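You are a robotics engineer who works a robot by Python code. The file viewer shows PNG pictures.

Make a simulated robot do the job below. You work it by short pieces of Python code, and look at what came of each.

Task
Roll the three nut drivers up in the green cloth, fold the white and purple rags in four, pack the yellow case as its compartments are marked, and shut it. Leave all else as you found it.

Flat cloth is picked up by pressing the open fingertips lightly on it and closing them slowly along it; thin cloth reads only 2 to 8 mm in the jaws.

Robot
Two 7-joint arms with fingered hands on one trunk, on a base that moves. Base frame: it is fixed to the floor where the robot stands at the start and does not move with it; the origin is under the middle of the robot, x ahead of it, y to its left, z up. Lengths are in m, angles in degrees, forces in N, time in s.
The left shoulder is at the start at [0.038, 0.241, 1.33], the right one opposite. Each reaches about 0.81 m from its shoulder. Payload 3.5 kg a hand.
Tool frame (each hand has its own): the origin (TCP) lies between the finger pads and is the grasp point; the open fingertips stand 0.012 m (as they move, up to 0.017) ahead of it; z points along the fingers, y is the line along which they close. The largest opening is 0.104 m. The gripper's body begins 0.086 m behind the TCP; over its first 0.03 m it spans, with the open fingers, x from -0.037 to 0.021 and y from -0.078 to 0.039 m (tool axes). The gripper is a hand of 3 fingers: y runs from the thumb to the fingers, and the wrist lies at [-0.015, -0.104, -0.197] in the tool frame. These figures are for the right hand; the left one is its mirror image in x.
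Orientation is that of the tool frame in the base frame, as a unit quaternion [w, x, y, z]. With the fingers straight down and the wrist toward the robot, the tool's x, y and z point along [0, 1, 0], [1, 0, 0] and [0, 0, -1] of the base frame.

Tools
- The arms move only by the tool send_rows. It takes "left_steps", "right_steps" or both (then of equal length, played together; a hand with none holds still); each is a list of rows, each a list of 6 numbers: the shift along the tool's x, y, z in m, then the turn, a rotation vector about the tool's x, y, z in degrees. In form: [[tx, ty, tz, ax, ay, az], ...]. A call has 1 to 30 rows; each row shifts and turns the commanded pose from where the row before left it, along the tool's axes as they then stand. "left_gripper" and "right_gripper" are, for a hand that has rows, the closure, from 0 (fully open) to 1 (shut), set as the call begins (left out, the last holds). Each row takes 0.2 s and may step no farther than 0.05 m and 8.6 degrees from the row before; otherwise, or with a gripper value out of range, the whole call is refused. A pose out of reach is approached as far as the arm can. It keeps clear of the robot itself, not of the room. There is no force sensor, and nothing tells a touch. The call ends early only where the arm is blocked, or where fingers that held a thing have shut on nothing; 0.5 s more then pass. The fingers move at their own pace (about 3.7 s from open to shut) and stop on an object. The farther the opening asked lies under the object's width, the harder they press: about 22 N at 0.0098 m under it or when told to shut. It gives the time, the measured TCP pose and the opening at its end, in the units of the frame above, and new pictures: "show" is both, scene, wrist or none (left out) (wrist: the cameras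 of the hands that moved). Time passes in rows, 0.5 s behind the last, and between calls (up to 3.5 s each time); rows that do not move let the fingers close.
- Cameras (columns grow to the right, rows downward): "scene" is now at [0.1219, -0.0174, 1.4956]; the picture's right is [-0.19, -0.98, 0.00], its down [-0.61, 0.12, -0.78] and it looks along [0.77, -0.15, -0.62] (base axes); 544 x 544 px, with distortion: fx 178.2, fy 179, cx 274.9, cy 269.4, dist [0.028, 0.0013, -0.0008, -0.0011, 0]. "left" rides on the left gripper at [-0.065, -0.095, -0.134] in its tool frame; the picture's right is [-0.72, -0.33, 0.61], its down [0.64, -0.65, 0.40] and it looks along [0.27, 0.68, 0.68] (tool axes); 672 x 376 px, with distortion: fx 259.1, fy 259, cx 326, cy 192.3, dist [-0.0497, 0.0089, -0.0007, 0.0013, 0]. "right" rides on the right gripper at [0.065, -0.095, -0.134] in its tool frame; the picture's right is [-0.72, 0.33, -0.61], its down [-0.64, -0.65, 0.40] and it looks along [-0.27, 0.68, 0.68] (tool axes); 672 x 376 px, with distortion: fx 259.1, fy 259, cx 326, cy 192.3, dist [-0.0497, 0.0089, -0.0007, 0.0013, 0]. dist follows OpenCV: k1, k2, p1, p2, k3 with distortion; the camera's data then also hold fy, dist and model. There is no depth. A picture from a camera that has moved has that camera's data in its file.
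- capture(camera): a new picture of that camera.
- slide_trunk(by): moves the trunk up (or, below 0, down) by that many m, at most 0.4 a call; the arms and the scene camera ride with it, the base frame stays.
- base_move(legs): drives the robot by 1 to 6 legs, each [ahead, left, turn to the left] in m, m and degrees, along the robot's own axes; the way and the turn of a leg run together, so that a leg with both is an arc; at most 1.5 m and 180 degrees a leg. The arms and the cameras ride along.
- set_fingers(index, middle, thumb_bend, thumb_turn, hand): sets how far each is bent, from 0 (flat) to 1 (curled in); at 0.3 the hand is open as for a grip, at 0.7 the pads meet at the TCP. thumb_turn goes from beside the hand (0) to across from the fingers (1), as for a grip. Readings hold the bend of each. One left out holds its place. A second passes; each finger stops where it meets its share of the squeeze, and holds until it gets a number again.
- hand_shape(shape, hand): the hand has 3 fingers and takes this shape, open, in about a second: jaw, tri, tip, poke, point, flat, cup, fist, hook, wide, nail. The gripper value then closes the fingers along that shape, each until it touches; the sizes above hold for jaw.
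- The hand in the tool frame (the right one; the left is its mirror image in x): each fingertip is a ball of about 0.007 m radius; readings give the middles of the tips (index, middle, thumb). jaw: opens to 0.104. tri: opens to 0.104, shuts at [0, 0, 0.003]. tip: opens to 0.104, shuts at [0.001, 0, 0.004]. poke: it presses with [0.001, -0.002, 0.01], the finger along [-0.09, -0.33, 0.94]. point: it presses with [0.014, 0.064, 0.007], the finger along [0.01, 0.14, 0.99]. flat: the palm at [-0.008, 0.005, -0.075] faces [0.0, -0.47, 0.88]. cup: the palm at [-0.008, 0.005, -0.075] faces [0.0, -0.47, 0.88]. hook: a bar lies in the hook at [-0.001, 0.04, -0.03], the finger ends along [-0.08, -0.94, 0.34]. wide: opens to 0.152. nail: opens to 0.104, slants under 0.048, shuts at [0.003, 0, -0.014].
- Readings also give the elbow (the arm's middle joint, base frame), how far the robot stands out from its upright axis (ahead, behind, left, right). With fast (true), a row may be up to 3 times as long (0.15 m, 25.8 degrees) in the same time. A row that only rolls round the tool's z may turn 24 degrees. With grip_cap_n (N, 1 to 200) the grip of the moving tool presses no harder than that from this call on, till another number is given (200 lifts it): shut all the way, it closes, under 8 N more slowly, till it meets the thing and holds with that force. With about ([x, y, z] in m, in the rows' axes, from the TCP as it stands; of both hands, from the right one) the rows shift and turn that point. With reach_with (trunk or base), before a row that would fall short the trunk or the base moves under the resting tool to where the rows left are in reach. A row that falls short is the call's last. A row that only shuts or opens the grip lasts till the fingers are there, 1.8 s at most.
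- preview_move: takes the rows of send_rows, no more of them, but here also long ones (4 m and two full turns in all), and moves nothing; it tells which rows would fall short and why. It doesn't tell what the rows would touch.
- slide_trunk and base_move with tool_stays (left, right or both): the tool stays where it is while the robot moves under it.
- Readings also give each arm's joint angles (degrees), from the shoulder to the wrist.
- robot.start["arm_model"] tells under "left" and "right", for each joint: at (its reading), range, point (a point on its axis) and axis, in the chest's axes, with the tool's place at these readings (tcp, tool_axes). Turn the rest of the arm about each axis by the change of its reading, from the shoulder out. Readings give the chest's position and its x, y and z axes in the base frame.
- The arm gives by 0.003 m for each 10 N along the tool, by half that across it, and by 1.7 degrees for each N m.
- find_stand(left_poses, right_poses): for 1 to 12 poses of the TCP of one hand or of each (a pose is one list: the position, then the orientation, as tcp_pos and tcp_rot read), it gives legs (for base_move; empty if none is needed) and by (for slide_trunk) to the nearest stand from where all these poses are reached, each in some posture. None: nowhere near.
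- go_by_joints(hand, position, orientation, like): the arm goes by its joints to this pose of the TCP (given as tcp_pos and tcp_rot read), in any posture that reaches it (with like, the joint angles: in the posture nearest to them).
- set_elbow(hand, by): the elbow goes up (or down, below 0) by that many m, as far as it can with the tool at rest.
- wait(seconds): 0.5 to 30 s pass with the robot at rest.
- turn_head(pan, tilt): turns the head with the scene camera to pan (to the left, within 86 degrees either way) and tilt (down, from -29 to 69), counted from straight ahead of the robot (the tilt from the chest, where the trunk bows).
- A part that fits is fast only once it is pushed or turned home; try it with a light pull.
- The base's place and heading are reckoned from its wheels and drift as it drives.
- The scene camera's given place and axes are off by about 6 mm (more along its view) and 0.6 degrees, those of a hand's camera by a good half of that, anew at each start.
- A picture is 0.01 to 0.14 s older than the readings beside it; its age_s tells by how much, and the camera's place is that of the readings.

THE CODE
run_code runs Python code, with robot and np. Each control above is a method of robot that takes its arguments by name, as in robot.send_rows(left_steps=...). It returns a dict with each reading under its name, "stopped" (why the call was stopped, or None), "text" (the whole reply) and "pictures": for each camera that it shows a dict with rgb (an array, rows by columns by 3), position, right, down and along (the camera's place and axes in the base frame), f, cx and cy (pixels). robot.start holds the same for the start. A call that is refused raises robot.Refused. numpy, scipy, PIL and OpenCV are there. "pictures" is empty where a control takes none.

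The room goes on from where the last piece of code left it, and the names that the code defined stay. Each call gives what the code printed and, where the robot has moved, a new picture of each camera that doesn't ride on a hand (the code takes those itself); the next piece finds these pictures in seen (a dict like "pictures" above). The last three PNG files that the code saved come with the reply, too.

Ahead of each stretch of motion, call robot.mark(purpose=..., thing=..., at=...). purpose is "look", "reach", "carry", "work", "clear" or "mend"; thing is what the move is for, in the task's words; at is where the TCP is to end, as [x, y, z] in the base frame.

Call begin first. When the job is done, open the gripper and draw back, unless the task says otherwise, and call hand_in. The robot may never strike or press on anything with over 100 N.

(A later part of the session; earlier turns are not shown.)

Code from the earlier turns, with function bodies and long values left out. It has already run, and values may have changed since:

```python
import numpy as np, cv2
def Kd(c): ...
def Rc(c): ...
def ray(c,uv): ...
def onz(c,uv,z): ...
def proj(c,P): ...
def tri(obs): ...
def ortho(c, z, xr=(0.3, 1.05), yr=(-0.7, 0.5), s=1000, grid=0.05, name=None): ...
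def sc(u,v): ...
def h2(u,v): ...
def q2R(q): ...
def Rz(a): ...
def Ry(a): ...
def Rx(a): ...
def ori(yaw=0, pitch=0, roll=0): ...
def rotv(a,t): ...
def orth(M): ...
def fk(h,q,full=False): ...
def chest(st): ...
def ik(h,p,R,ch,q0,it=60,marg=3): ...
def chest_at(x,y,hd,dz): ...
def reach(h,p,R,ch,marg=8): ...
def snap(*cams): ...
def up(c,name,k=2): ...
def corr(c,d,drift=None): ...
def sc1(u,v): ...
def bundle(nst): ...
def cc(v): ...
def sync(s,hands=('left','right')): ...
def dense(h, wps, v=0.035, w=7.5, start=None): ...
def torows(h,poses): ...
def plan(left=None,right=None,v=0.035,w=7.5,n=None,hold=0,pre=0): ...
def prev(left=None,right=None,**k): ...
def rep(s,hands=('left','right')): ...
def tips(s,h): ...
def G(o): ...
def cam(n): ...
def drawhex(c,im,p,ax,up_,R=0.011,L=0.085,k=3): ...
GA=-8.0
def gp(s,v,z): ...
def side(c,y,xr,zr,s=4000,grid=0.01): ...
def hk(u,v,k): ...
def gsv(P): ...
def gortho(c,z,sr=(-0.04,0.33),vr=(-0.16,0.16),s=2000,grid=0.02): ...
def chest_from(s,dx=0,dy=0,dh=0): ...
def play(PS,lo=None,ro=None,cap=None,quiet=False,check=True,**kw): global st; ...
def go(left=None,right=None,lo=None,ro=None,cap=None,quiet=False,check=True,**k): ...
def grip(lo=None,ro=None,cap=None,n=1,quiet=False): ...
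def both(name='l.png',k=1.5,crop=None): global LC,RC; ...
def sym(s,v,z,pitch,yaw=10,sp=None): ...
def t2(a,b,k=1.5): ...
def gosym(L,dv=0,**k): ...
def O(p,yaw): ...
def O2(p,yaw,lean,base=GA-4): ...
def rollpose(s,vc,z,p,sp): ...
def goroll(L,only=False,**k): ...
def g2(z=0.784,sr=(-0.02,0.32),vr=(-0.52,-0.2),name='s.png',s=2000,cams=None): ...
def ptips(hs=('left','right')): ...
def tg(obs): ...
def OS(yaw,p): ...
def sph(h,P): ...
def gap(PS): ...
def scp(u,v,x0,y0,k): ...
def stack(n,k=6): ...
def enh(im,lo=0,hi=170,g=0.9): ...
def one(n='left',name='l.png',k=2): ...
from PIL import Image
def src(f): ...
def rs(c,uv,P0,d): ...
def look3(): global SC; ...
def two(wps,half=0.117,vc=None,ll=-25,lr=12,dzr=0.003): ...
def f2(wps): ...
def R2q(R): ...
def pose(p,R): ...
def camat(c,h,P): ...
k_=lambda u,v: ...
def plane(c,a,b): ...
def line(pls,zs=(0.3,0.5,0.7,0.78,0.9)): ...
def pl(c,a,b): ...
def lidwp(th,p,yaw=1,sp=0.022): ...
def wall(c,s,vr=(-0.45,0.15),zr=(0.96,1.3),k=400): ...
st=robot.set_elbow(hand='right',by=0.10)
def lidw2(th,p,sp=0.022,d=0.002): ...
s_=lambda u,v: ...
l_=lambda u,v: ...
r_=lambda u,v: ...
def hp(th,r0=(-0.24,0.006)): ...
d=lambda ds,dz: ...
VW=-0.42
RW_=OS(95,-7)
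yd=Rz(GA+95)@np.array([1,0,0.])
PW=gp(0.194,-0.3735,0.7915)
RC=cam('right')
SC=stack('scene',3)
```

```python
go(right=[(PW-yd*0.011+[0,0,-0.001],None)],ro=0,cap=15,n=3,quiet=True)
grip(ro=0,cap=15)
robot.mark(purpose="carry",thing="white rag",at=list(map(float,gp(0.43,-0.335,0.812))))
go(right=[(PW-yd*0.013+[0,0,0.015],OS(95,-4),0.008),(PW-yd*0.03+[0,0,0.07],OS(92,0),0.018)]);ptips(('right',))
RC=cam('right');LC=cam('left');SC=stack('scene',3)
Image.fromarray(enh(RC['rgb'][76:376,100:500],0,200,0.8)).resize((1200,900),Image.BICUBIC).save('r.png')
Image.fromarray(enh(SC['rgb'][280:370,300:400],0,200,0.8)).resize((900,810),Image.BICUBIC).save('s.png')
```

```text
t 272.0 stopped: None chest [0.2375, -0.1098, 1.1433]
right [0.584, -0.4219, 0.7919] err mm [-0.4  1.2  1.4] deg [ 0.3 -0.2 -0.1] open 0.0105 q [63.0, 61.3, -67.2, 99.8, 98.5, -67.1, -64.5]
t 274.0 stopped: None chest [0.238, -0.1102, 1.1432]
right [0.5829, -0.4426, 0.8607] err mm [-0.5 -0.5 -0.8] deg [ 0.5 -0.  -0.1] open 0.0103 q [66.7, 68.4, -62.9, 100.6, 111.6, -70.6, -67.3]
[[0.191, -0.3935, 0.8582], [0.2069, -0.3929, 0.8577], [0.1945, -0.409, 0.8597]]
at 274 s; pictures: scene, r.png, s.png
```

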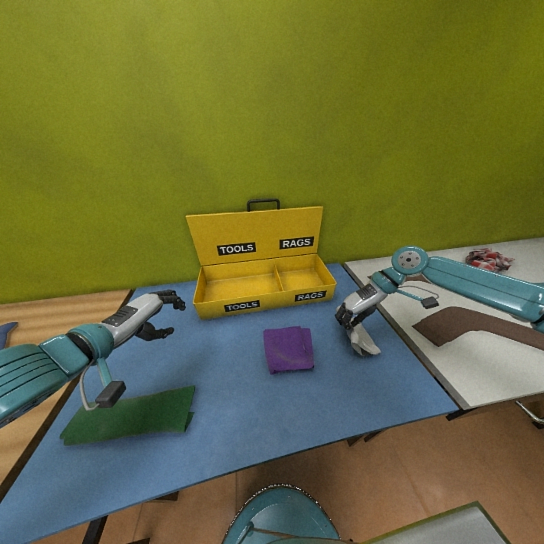

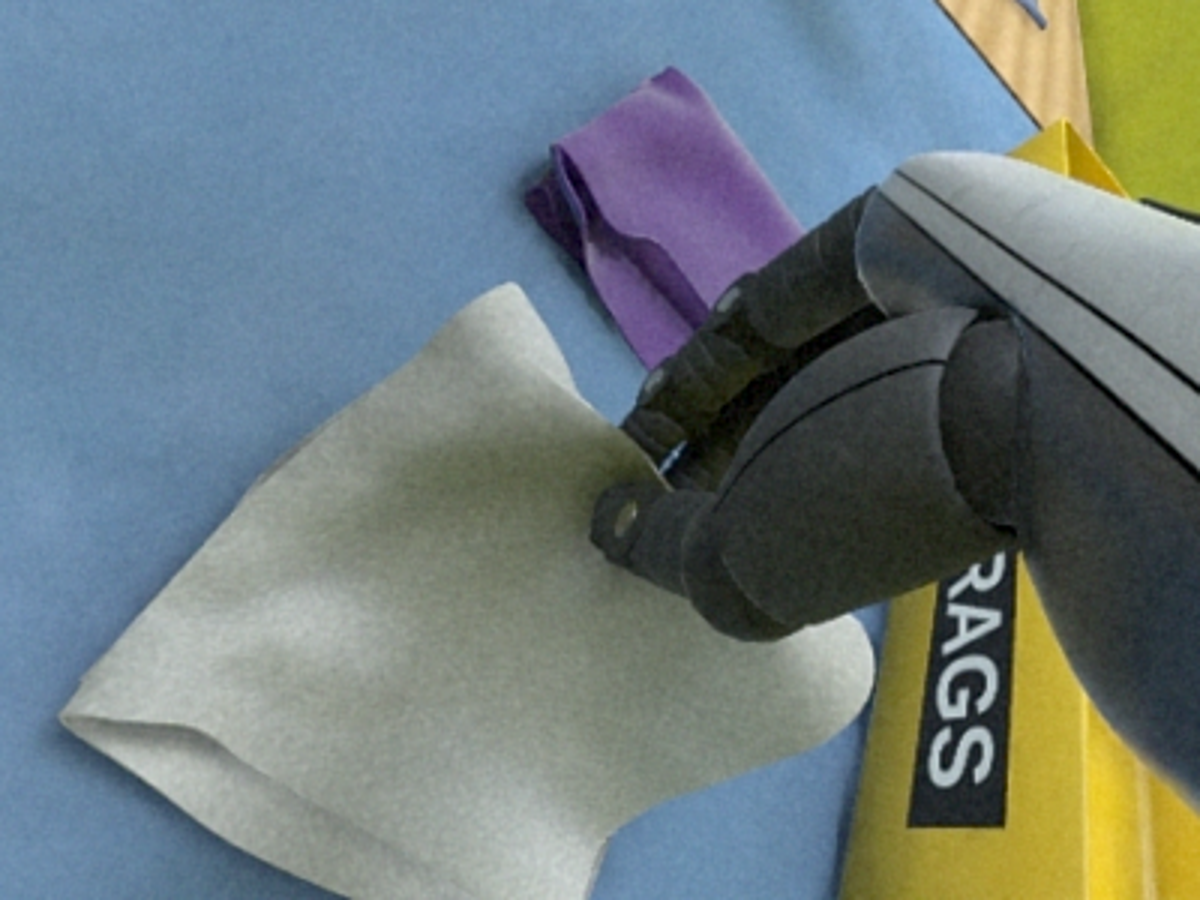

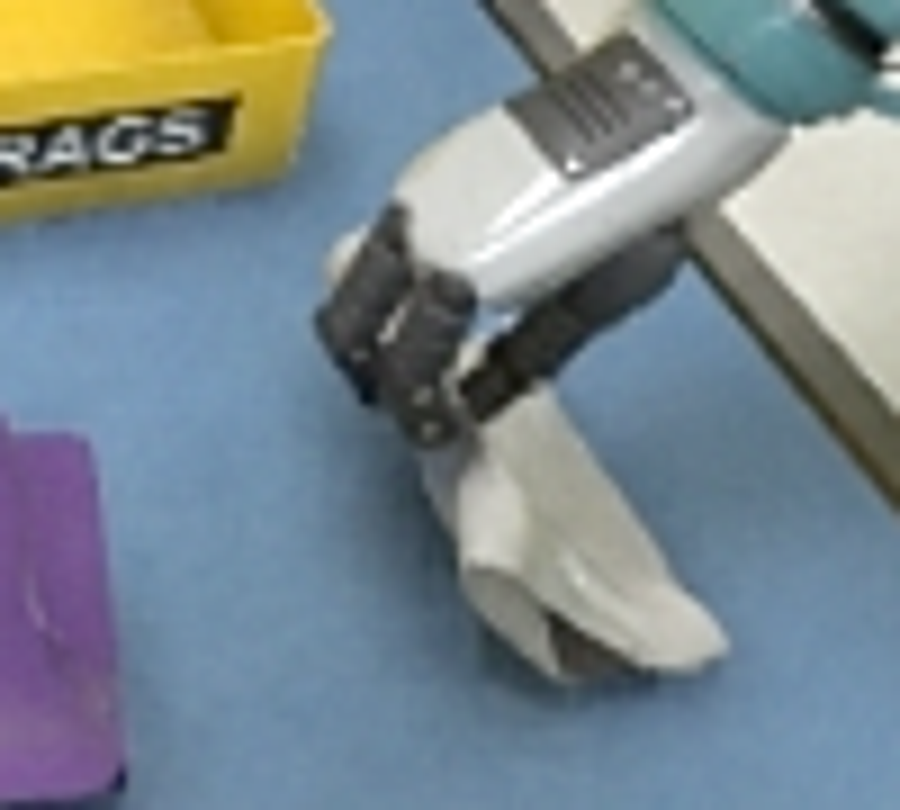

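```python
VR=-0.334
R=[(gp(0.20,-0.42,0.93),OS(85,0),0.022),(gp(0.26,-0.39,1.005),OS(50,5),0.028),(gp(0.40,-0.345,1.015),OS(12,10),0.028),(gp(0.485,VR,0.985),OS(1,13),0.022),(gp(0.497,VR,0.945),OS(1,14),0.016)]
prev(right=R+[(gp(0.46,VR,0.86),OS(1,3)),(gp(0.415,VR,0.812),OS(1,-10))])
go(right=R,hold=1);print(gsv(np.array(st['right_elbow'])),st['right_elbow'][2])
```

```text
25 rows: every row is in reach
right fingertips at the last pose, as now bent (base frame): [[0.818, -0.4, 0.806], [0.816, -0.415, 0.806], [0.804, -0.402, 0.811]]
t 278.5 stopped: None chest [0.2382, -0.1103, 1.1423]
right [0.8902, -0.4163, 0.9433] err mm [-0.3 -1.1 -1.7] deg [ 0.1  0.1 -0.1] open 0.0101 q [86.3, 31.3, -68.9, 67.7, 42.2, -56.2, 41.7]
[ 0.1053 -0.4888] 1.081
at 279 s; pictures: scene
```

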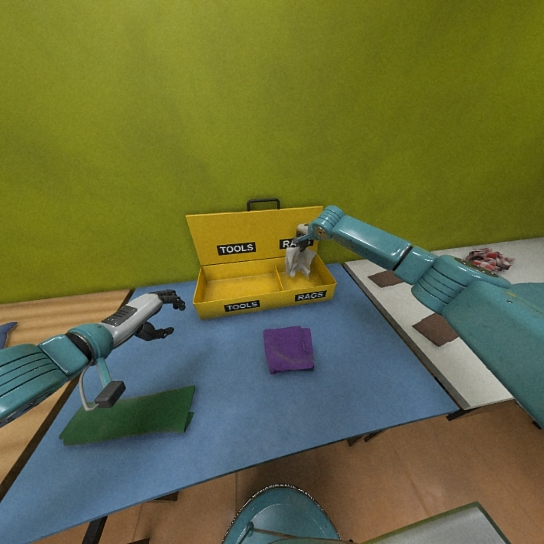

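```python
def look4(x0=240,y0=230,w=130,h=100):
    global SC
    both();SC=stack('scene',4)
    Image.fromarray(enh(SC['rgb'][y0:y0+h,x0:x0+w],0,220,0.85)).resize((w*8,h*8),Image.BICUBIC).save('s.png')
look4()
```

```text
at 279 s; pictures: l.png, s.png
```

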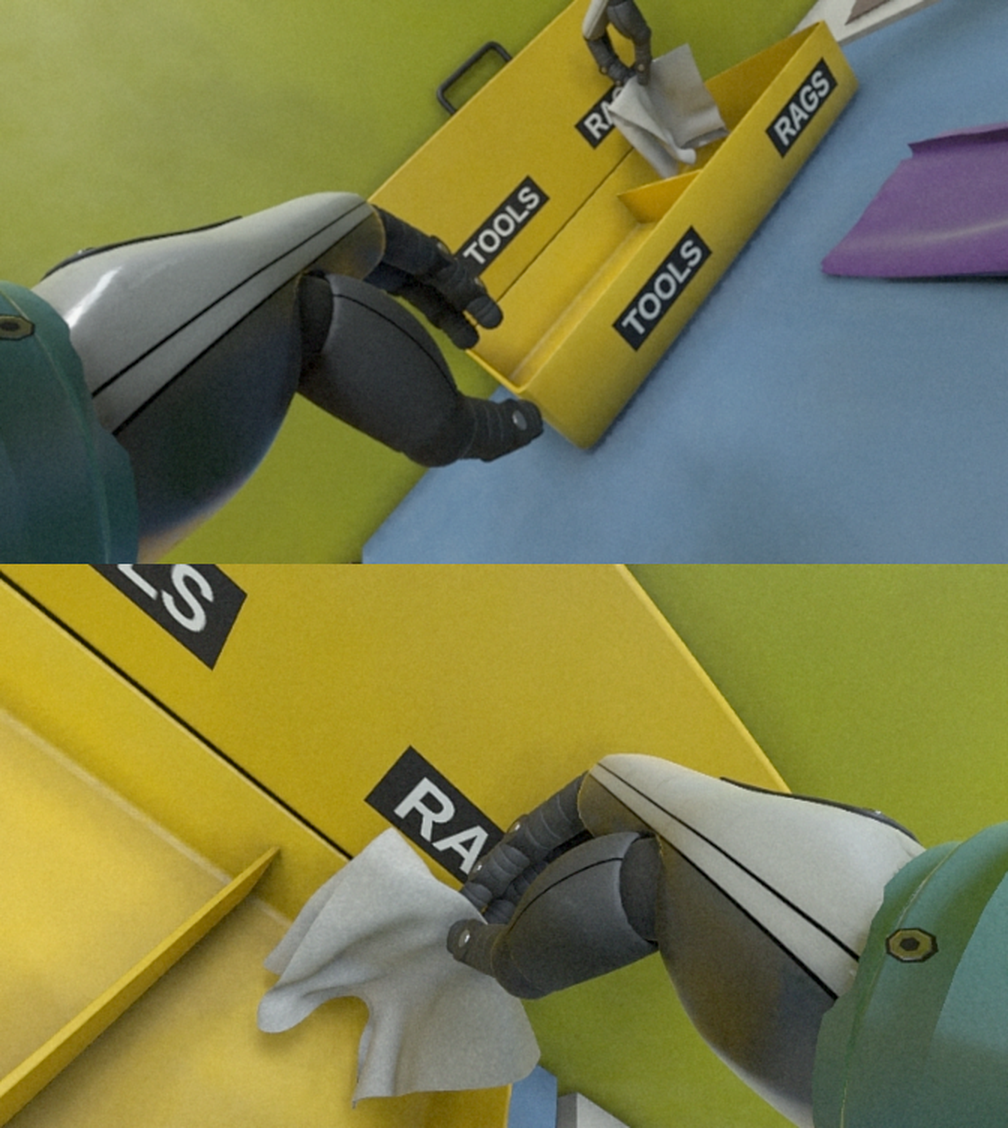

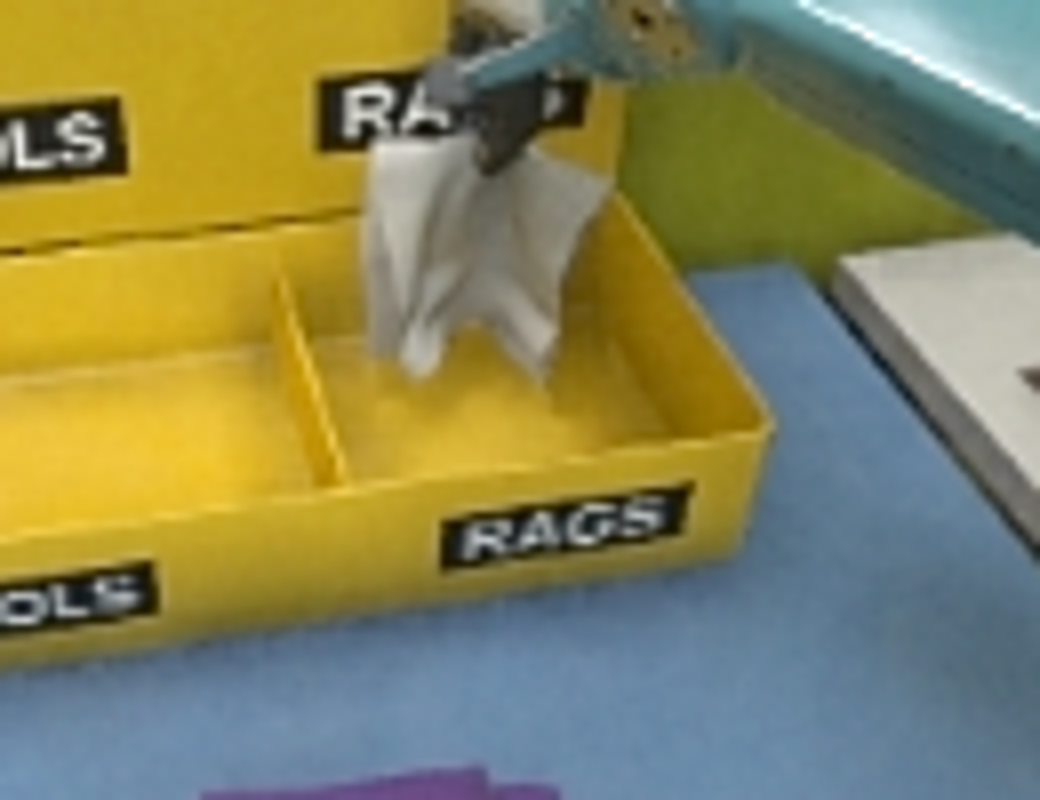

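```python
s_=lambda u,v:(SC,scp(u,v,240,230,8));l_=lambda u,v:(LC,hk(u,v,1.5));r_=lambda u,v:(RC,hk(u,v-564,1.5))
for nm,o in(('nearL',[s_(420,378),r_(262,1030),l_(692,163)]),('nearR',[s_(541,388),r_(355,1108)]),('farL',[s_(378,358),r_(264,968),l_(668,178)]),('spineL',[s_(374,143),r_(392,828),l_(610,105)]),('spineR',[s_(615,187),l_(688,45)])):
    print(nm,end=' ');tg(o)
```

```text
nearL [ 0.4687 -0.2986  0.8263] [0.0006, 0.0019, 0.002]
nearR [ 0.4617 -0.3655  0.8167] [0.0024, 0.0024]
farL [ 0.4962 -0.2806  0.8235] [0.0035, 0.0004, 0.0036]
spineL [ 0.5045 -0.2792  0.9492] [0.0014, 0.0024, 0.0021]
spineR [ 0.4632 -0.3873  0.9359] [0.0009, 0.0009]
at 279 s; pictures: none, as the robot has not moved
```

```python
R=[(gp(0.44,VR,0.943),OS(3,6),0.022),(gp(0.396,VR,0.93),OS(5,0),0.016),(gp(0.396,VR,0.909),OS(5,0),0.012),(gp(0.428,VR,0.885),OS(5,4),0.016),(gp(0.474,VR,0.846),OS(5,11),0.018),(gp(0.508,VR,0.813),OS(4,18),0.014)]
robot.mark(purpose="carry",thing="white rag",at=list(map(float,R[-1][0])))
go(right=R);print(gsv(np.array(st['right_elbow'])),st['right_elbow'][2]);ptips(('right',))
look4()
```

```text
t 283.2 stopped: None chest [0.2379, -0.1103, 1.1431]
right [0.9007, -0.4176, 0.8115] err mm [-0.7 -0.9 -1.5] deg [0.2 0.2 0.2] open 0.0101 q [72.8, 26.2, -68.7, 54.6, 30.9, -34.3, 43.2]
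[ 0.0937 -0.4642] 1.017
[[0.518, -0.3293, 0.8123], [0.5198, -0.3455, 0.8107], [0.5024, -0.335, 0.8092]]
at 283 s; pictures: scene, l.png, s.png
```

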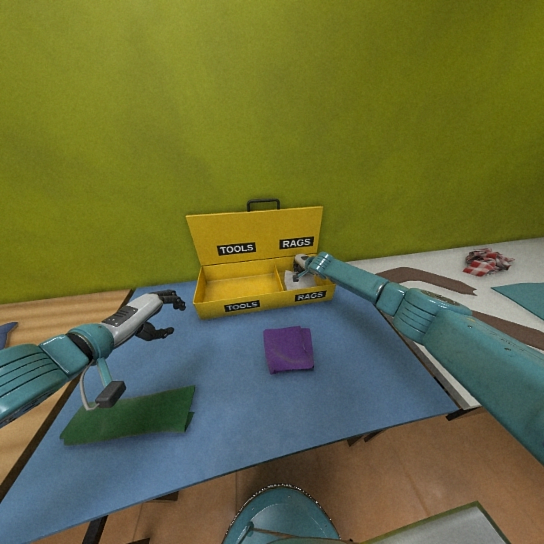

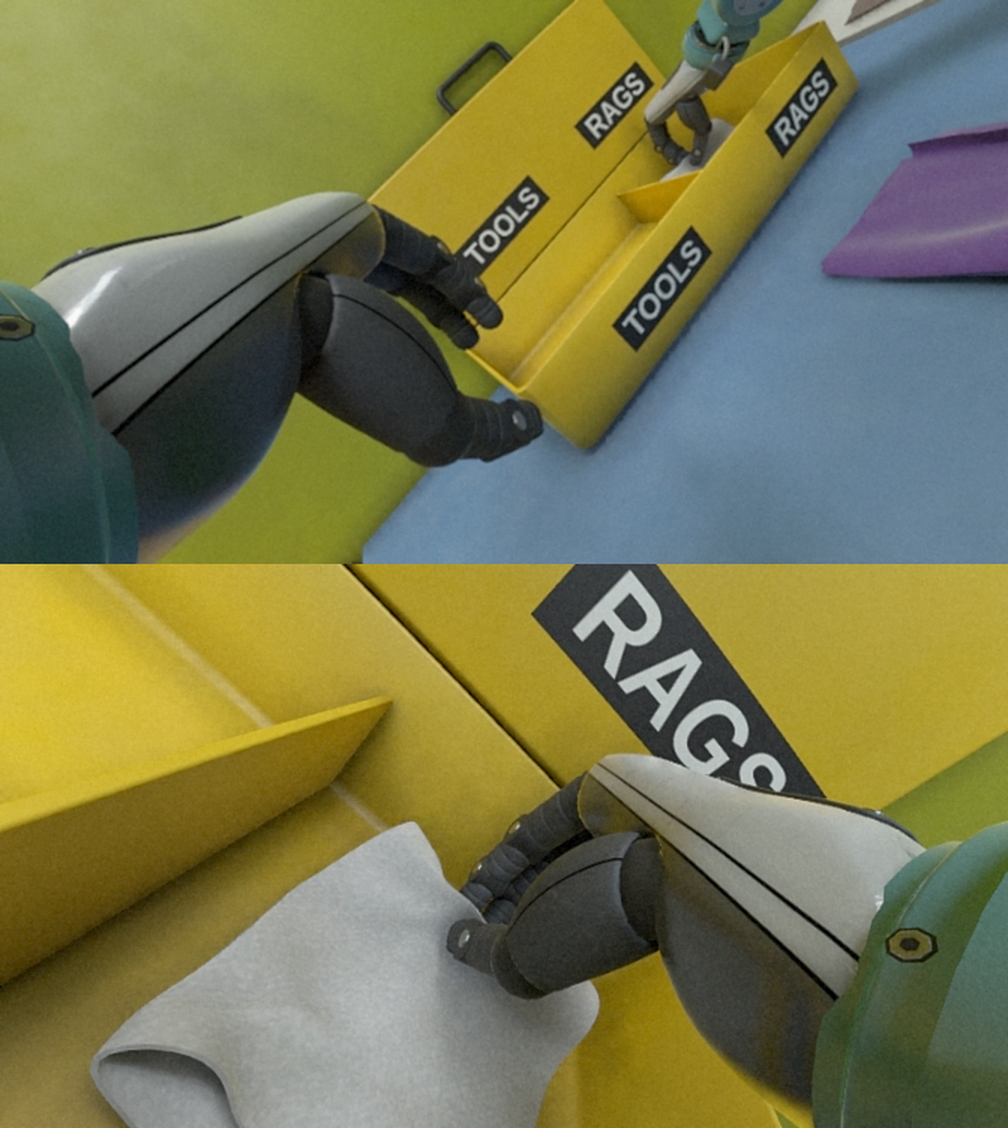

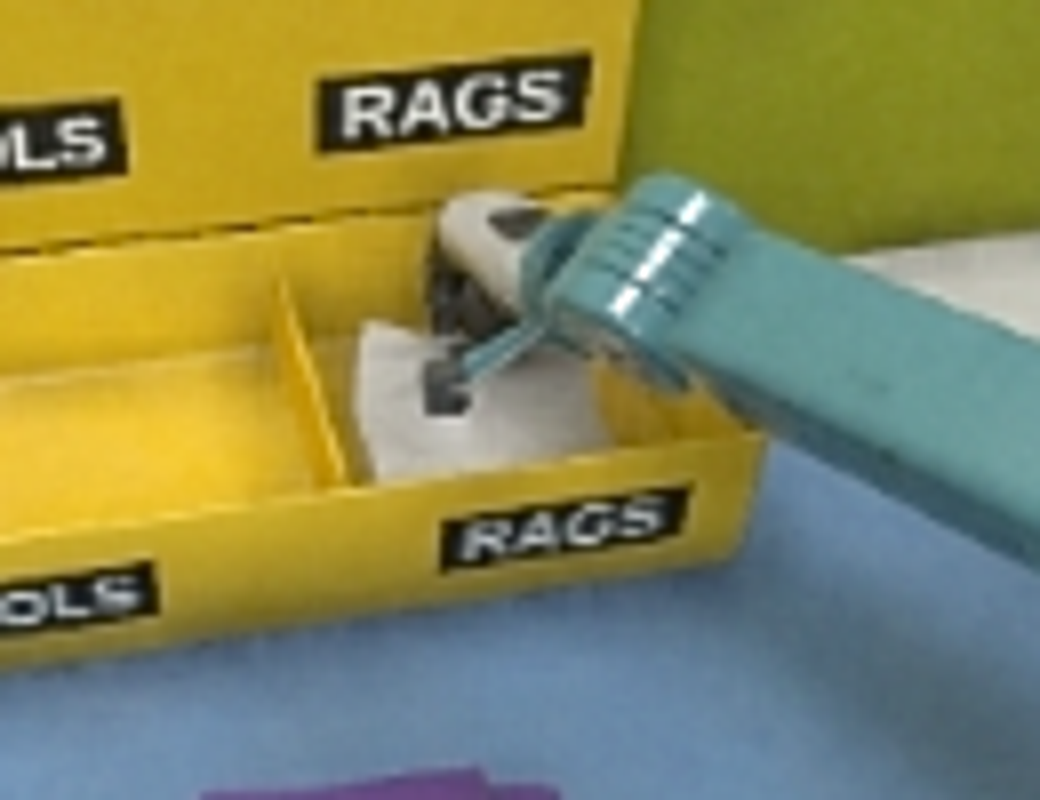

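```python
robot.mark(purpose="clear",thing="white rag",at=list(map(float,gp(0.44,-0.32,0.93))))
grip(ro=0.022,quiet=True)
go(right=[(gp(0.505,VR,0.845),OS(4,17),0.016),(gp(0.475,VR,0.905),OS(8,10),0.028),(gp(0.43,VR+0.012,0.935),OS(18,3),0.028)])
look4();g2(0.795,(0.34,0.57),(-0.45,-0.22),s=3000,cams=(RC,SC),name='r.png')
```

```text
t 286.3 stopped: None chest [0.2382, -0.1103, 1.1429]
right [0.8251, -0.3948, 0.9334] err mm [-0.7 -0.8 -1.6] deg [ 0.  -0.2 -0.2] open 0.023 q [85.8, 37.9, -68.0, 77.3, 61.3, -62.0, 22.4]
at 286 s; pictures: scene, l.png, s.png, r.png
```

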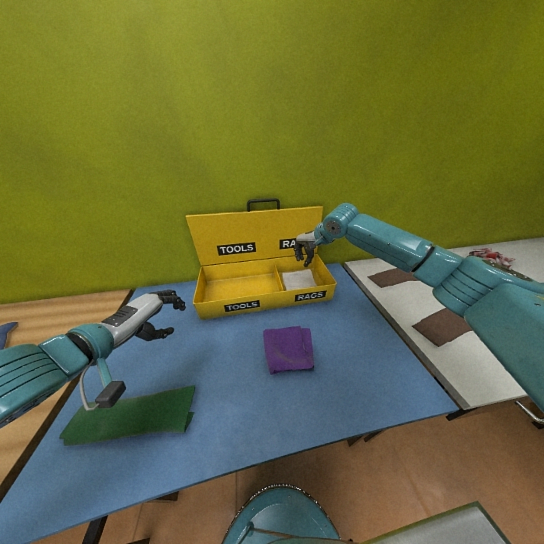

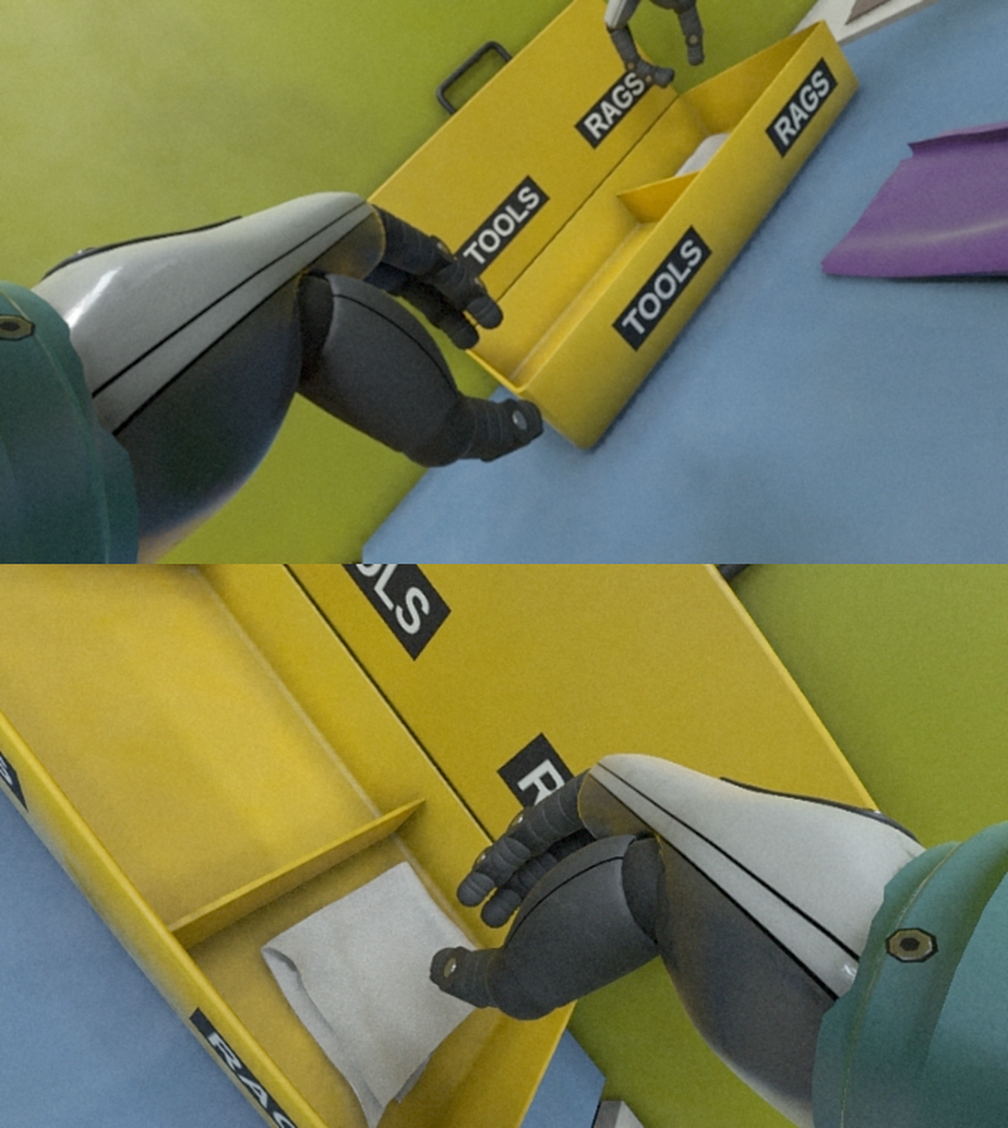

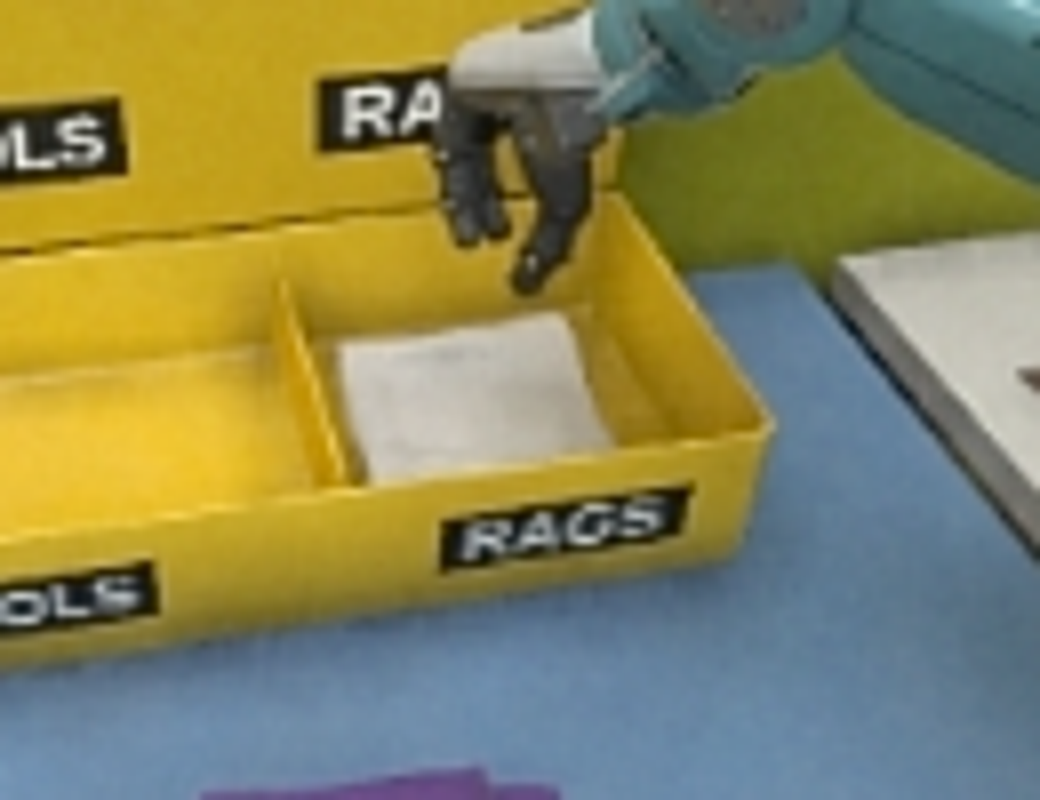

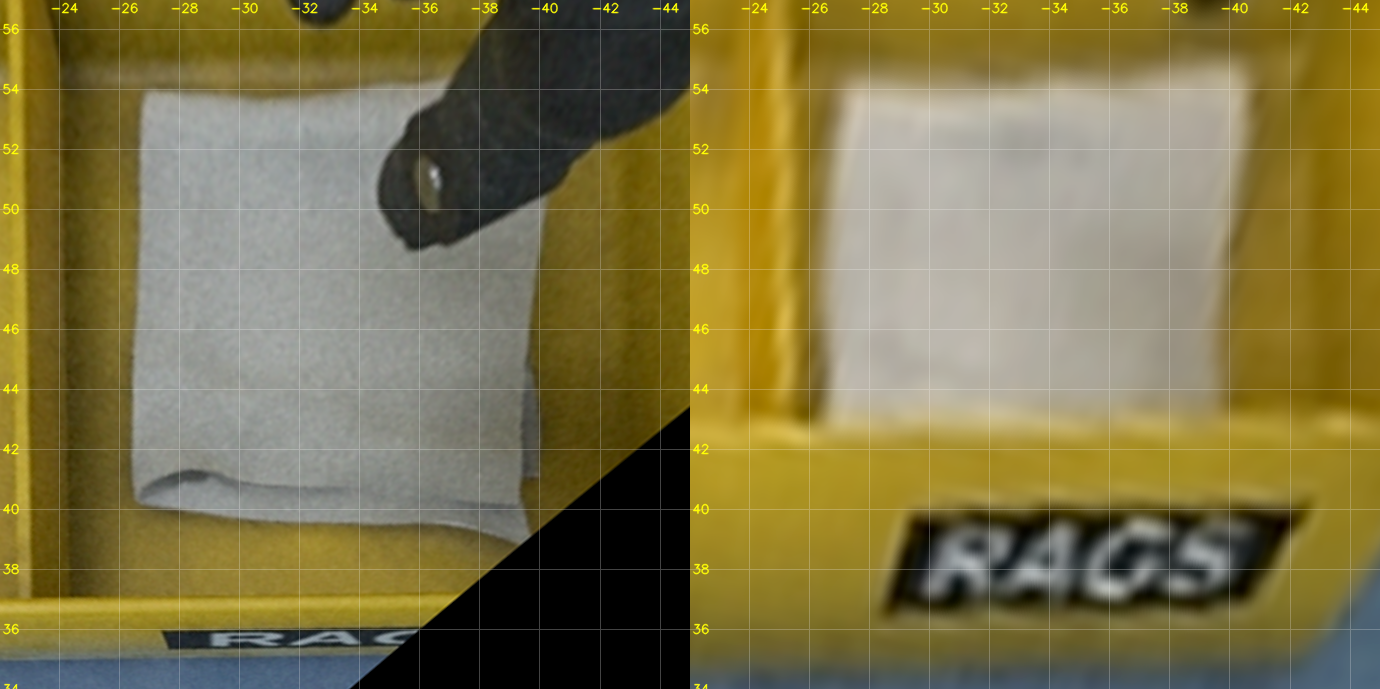

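```python
RP_=OS(91,-7);yd=Rz(GA+91)@np.array([1,0,0.]);PP=gp(0.198,-0.1645,0.7915)
R=[(gp(0.31,-0.25,0.925),OS(50,-2),0.04),(gp(0.22,-0.175,0.87),OS(85,-6),0.035),(PP+[0,0,0.035],RP_,0.02)]
robot.mark(purpose="reach",thing="purple rag",at=list(map(float,PP)))
go(right=R,ro=0.036);ptips(('right',))
both();SC=stack('scene',4)
g2(0.792,(0.10,0.30),(-0.32,-0.10),s=2300,cams=(LC,RC,SC))
```

```text
t 289.1 stopped: None chest [0.2382, -0.1103, 1.1427]
right [0.6171, -0.2053, 0.8259] err mm [-0.9  0.5 -0.6] deg [ 0.2  0.  -0.1] open 0.0361 q [75.6, 32.6, -77.7, 102.1, 81.5, -64.9, -24.8]
[[0.1907, -0.14, 0.8188], [0.2078, -0.1393, 0.8188], [0.1969, -0.1896, 0.8262]]
at 289 s; pictures: scene, l.png, s.png
```

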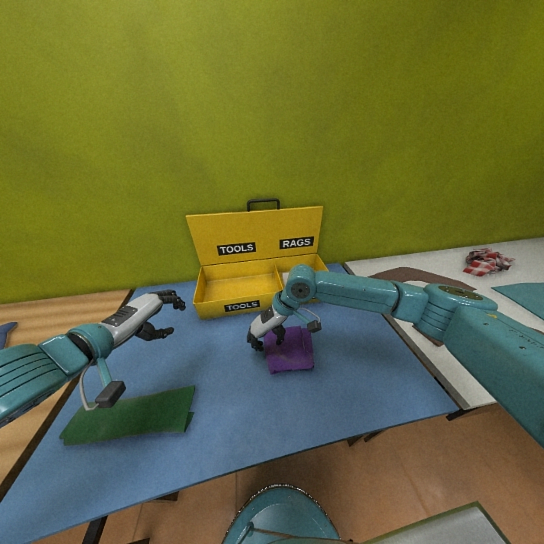

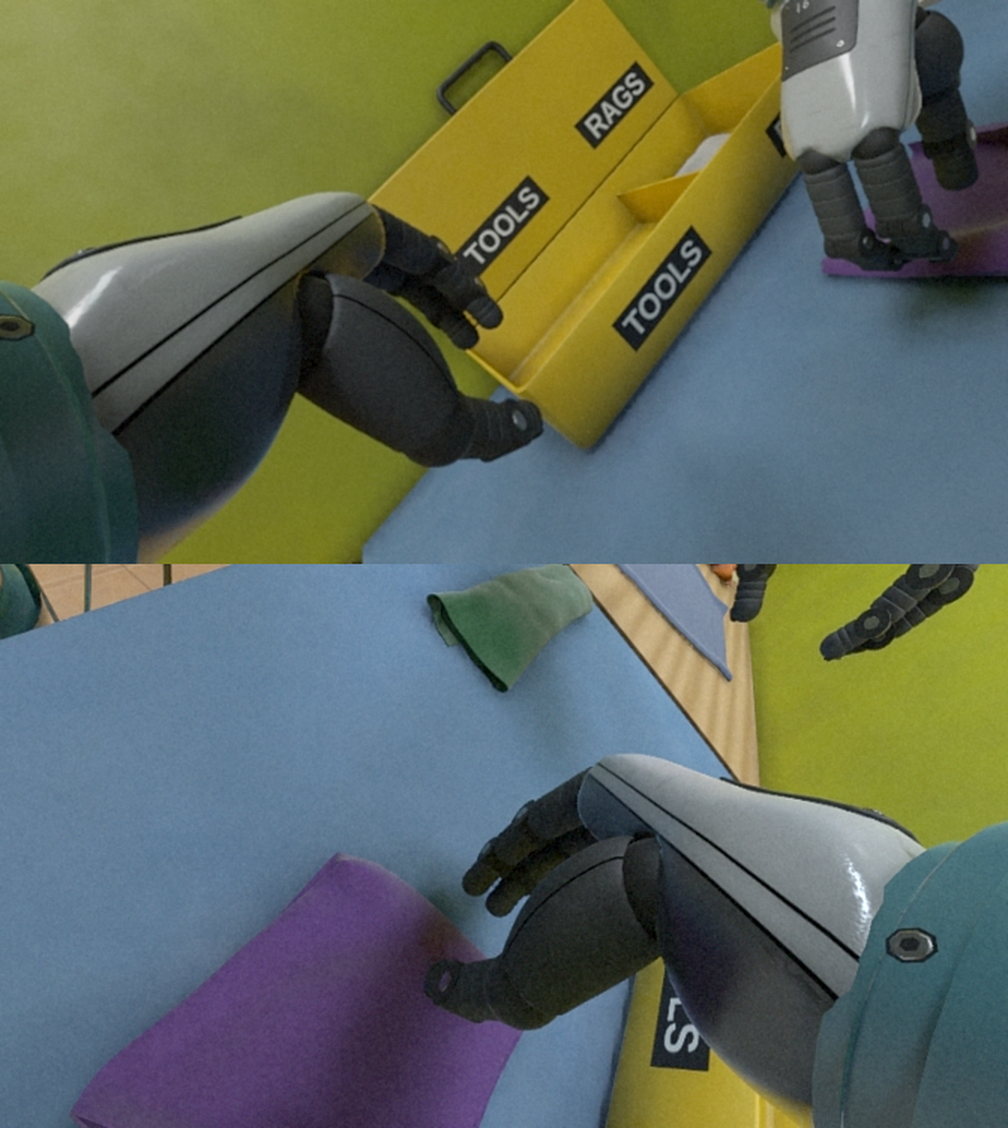

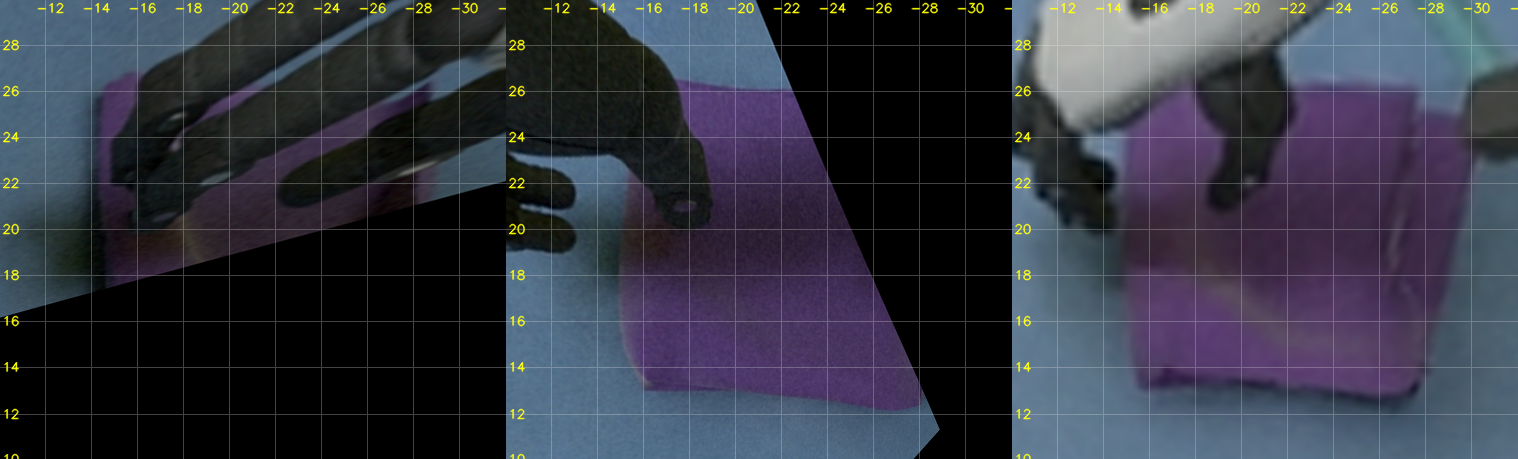

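```python
PP=gp(0.198,-0.1635,0.7915)
go(right=[(PP+[0,0,0.016],RP_,0.016),(PP,RP_,0.007)],quiet=True)
robot.mark(purpose="work",thing="purple rag",at=list(map(float,PP-yd*0.012)))
go(right=[(PP-yd*0.009+[0,0,-0.001],None)],ro=0.018,cap=15,n=3);ptips(('right',))
RC=cam('right');LC=cam('left');SC=stack('scene',3)
Image.fromarray(enh(RC['rgb'][110:330,150:450],0,130,0.8)).resize((1200,880),Image.BICUBIC).save('r.png')
Image.fromarray(enh(LC['rgb'][90:240,522:672],0,150,0.8)).resize((900,900),Image.BICUBIC).save('l.png')
```

```text
t 291.5 stopped: None chest [0.2379, -0.1104, 1.1431]
right [0.6167, -0.2126, 0.7914] err mm [-0.3  1.1  0.9] deg [ 0.4 -0.  -0.2] open 0.0199 q [72.7, 33.2, -79.8, 99.7, 80.2, -60.8, -28.2]
[[0.1918, -0.1611, 0.7881], [0.2094, -0.1582, 0.7878], [0.1962, -0.1817, 0.7934]]
at 292 s; pictures: scene, r.png, l.png
```

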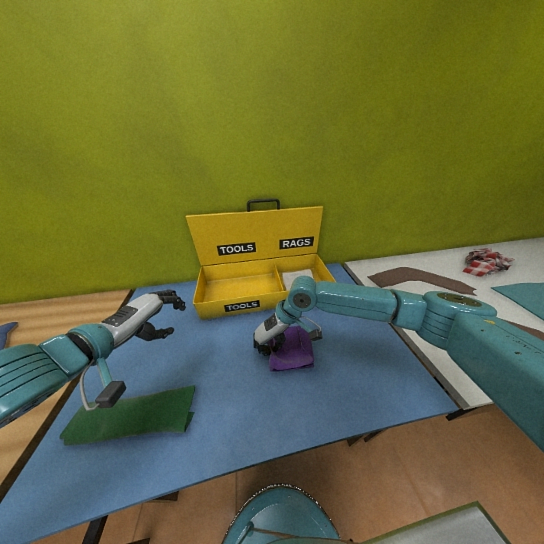

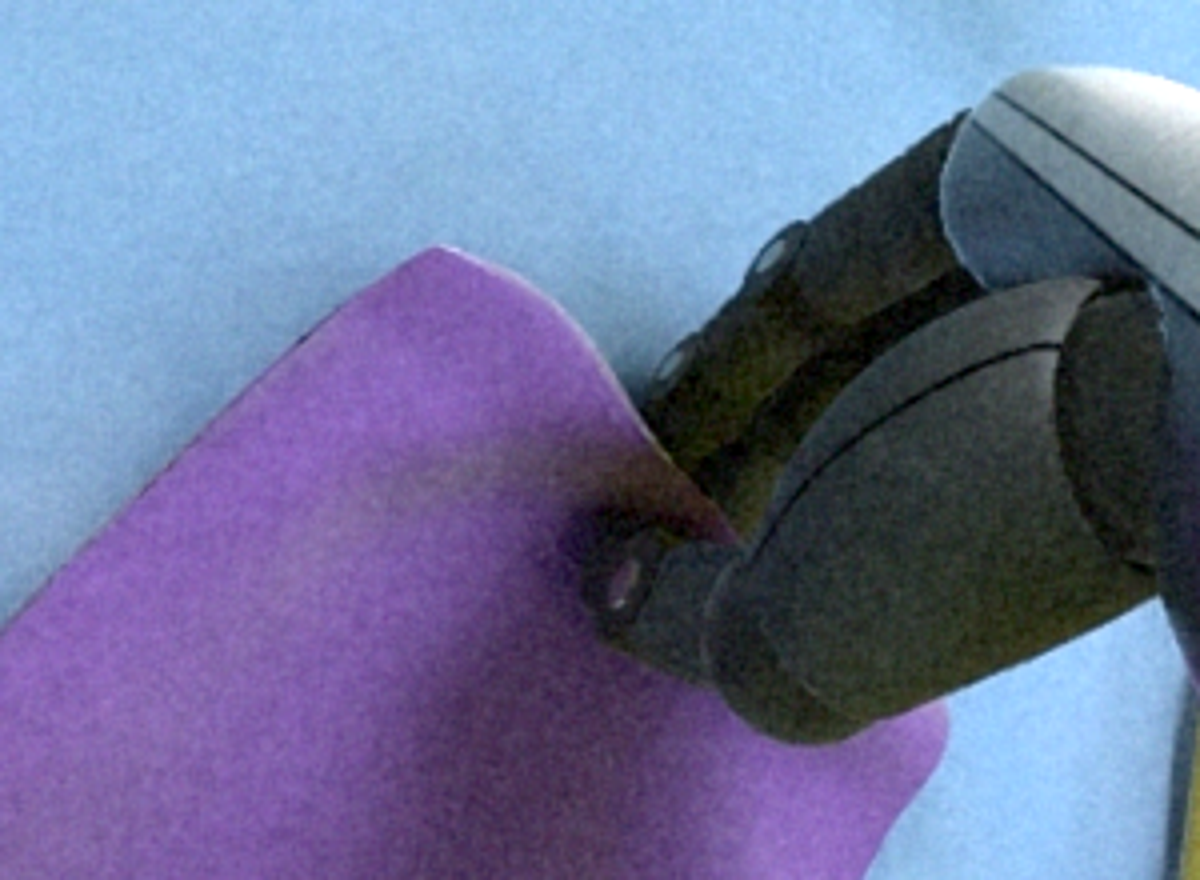

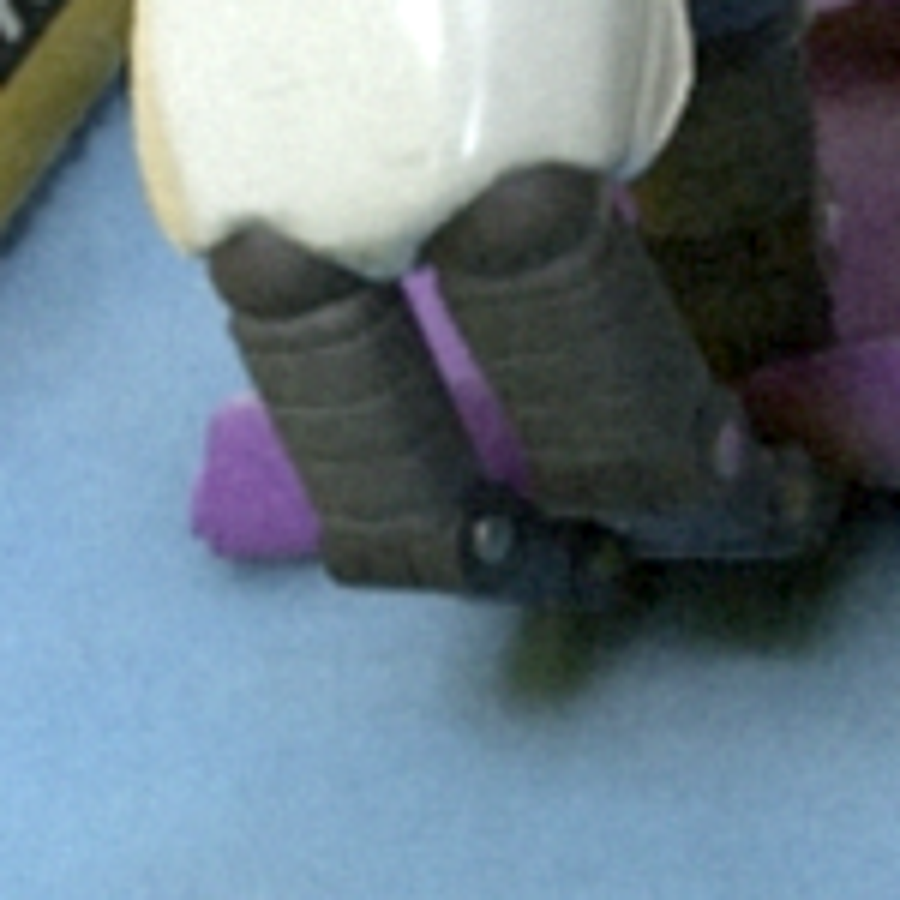

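```python
go(right=[(PP-yd*0.012+[0,0,-0.001],None)],ro=0,cap=15,n=3,quiet=True)
grip(ro=0,cap=15)
if st['right_opening']>0.006:
    robot.mark(purpose="carry",thing="purple rag",at=list(map(float,gp(0.508,VR,0.82))))
    R=[(PP-yd*0.014+[0,0,0.015],OS(91,-4),0.008),(PP-yd*0.035+[0,0,0.075],OS(88,0),0.02),(gp(0.215,-0.235,0.94),OS(72,0),0.024),(gp(0.28,-0.295,1.012),OS(40,3),0.028),(gp(0.385,-0.33,1.015),OS(10,3),0.026),(gp(0.415,VR,0.985),OS(5,2),0.016),(gp(0.408,VR,0.957),OS(4,0),0.014)]
    go(right=R,hold=1)
```

```text
t 293.6 stopped: None chest [0.2377, -0.1102, 1.1432]
right [0.6164, -0.2155, 0.7925] err mm [-0.3  1.2  2. ] deg [ 0.4 -0.1 -0.2] open 0.0079 q [72.8, 33.7, -79.7, 100.0, 80.3, -61.0, -28.4]
t 298.9 stopped: None chest [0.2378, -0.1103, 1.1436]
right [0.8017, -0.4038, 0.9561] err mm [-0.6 -1.  -0.9] deg [ 0.1 -0.2  0.2] open 0.006 q [89.5, 39.7, -70.2, 84.3, 56.3, -72.8, 40.9]
at 299 s; pictures: scene
```

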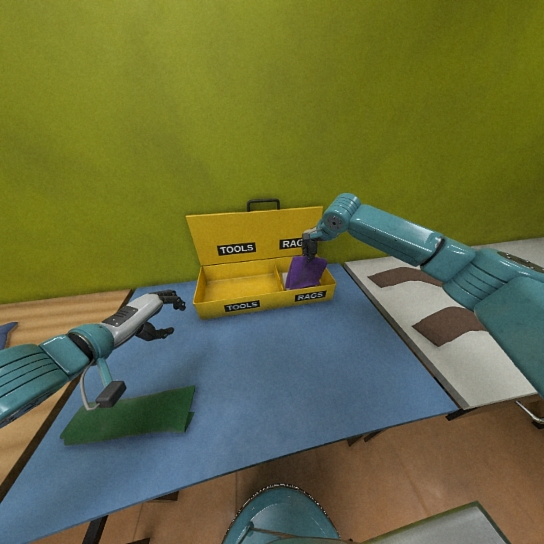

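```python
look4()
```

```text
at 299 s; pictures: l.png, s.png
```

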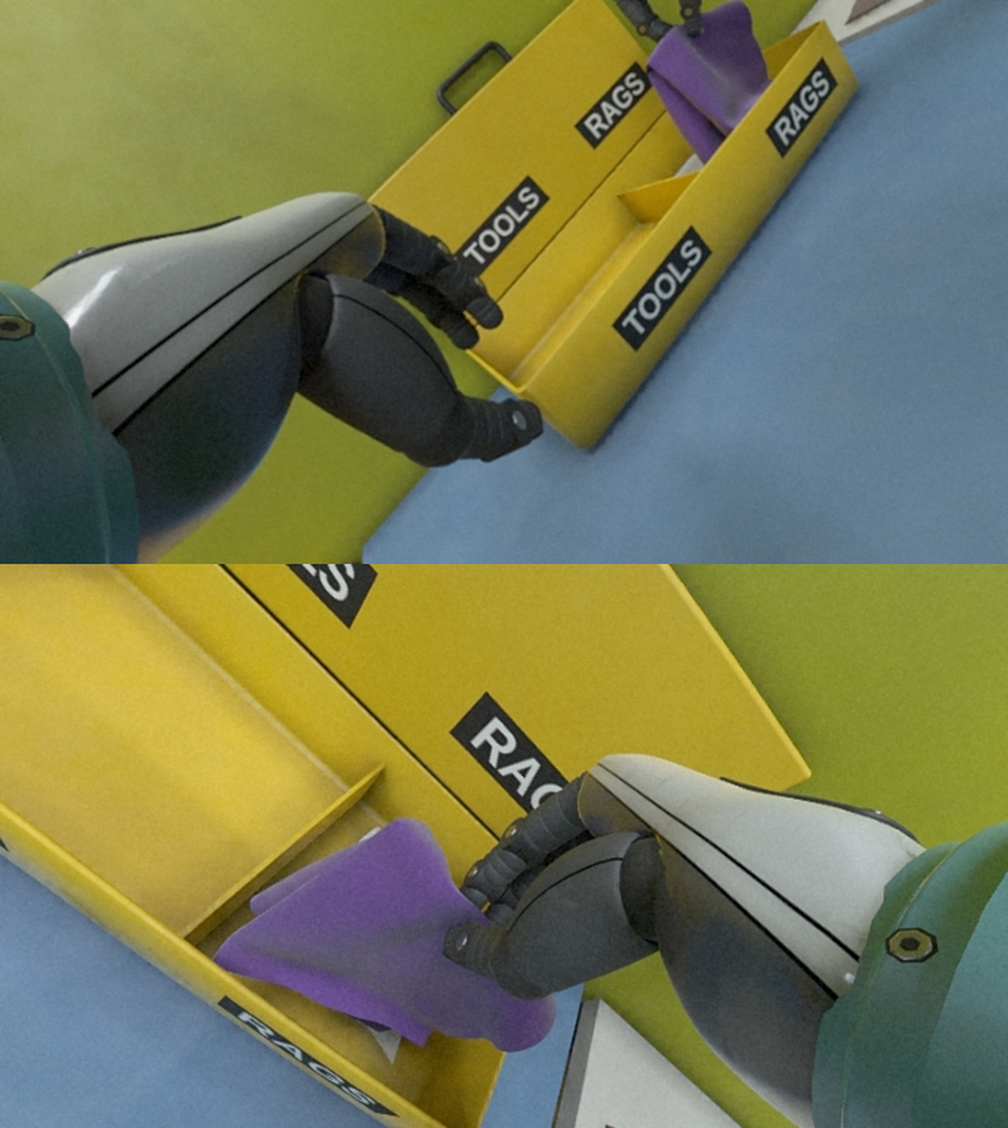

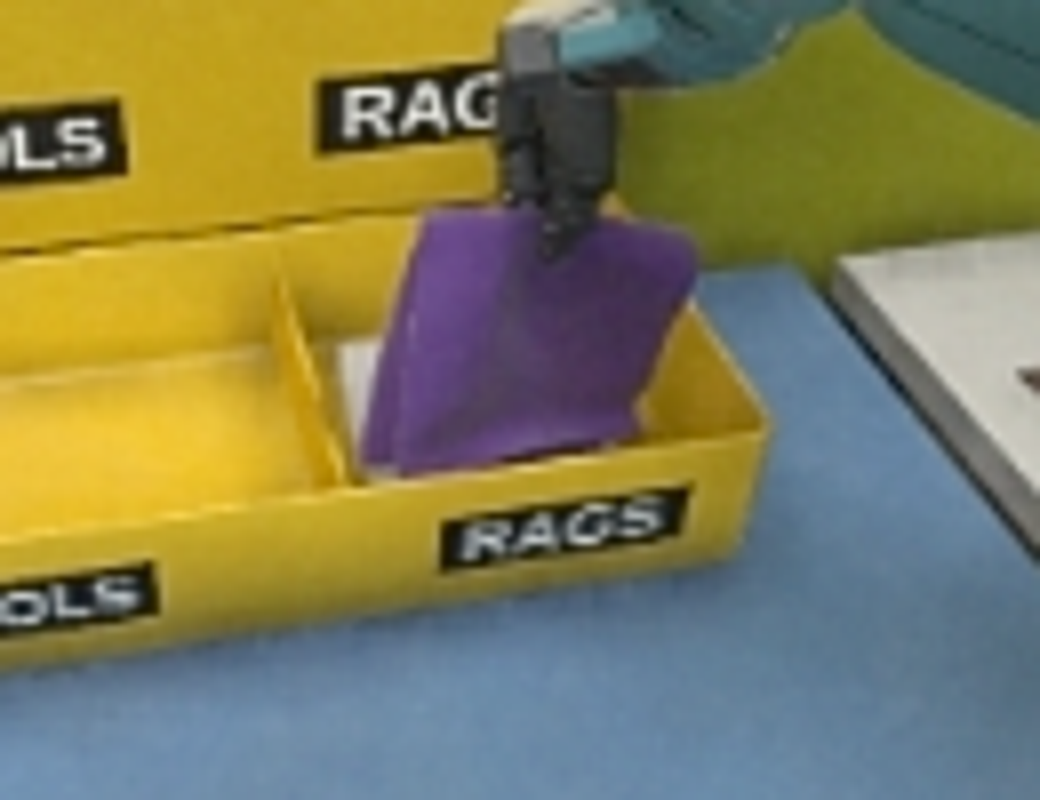

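```python
for nm,o in(('farL',[s_(362,462),r_(251,906),l_(705,165)]),('nearL',[s_(402,473),r_(214,958)]),('nearR',[s_(640,437),r_(425,1045)]),('spineL',[s_(427,212),r_(403,820),l_(672,28)]),('spineR',[s_(697,245),r_(555,1005),l_(745,3)])):
    print(nm,end=' ');tg(o)
```

```text
farL [ 0.3988 -0.2509  0.8438] [0.0021, 0.0033, 0.0054]
nearL [ 0.3573 -0.2612  0.8724] [0.0009, 0.0009]
nearR [ 0.3987 -0.393   0.8358] [0.0022, 0.0022]
spineL [ 0.3902 -0.2805  0.983 ] [0.007, 0.0102, 0.0149]
spineR [ 0.4126 -0.4099  0.9359] [0.0025, 0.01, 0.0121]
at 299 s; pictures: none, as the robot has not moved
```

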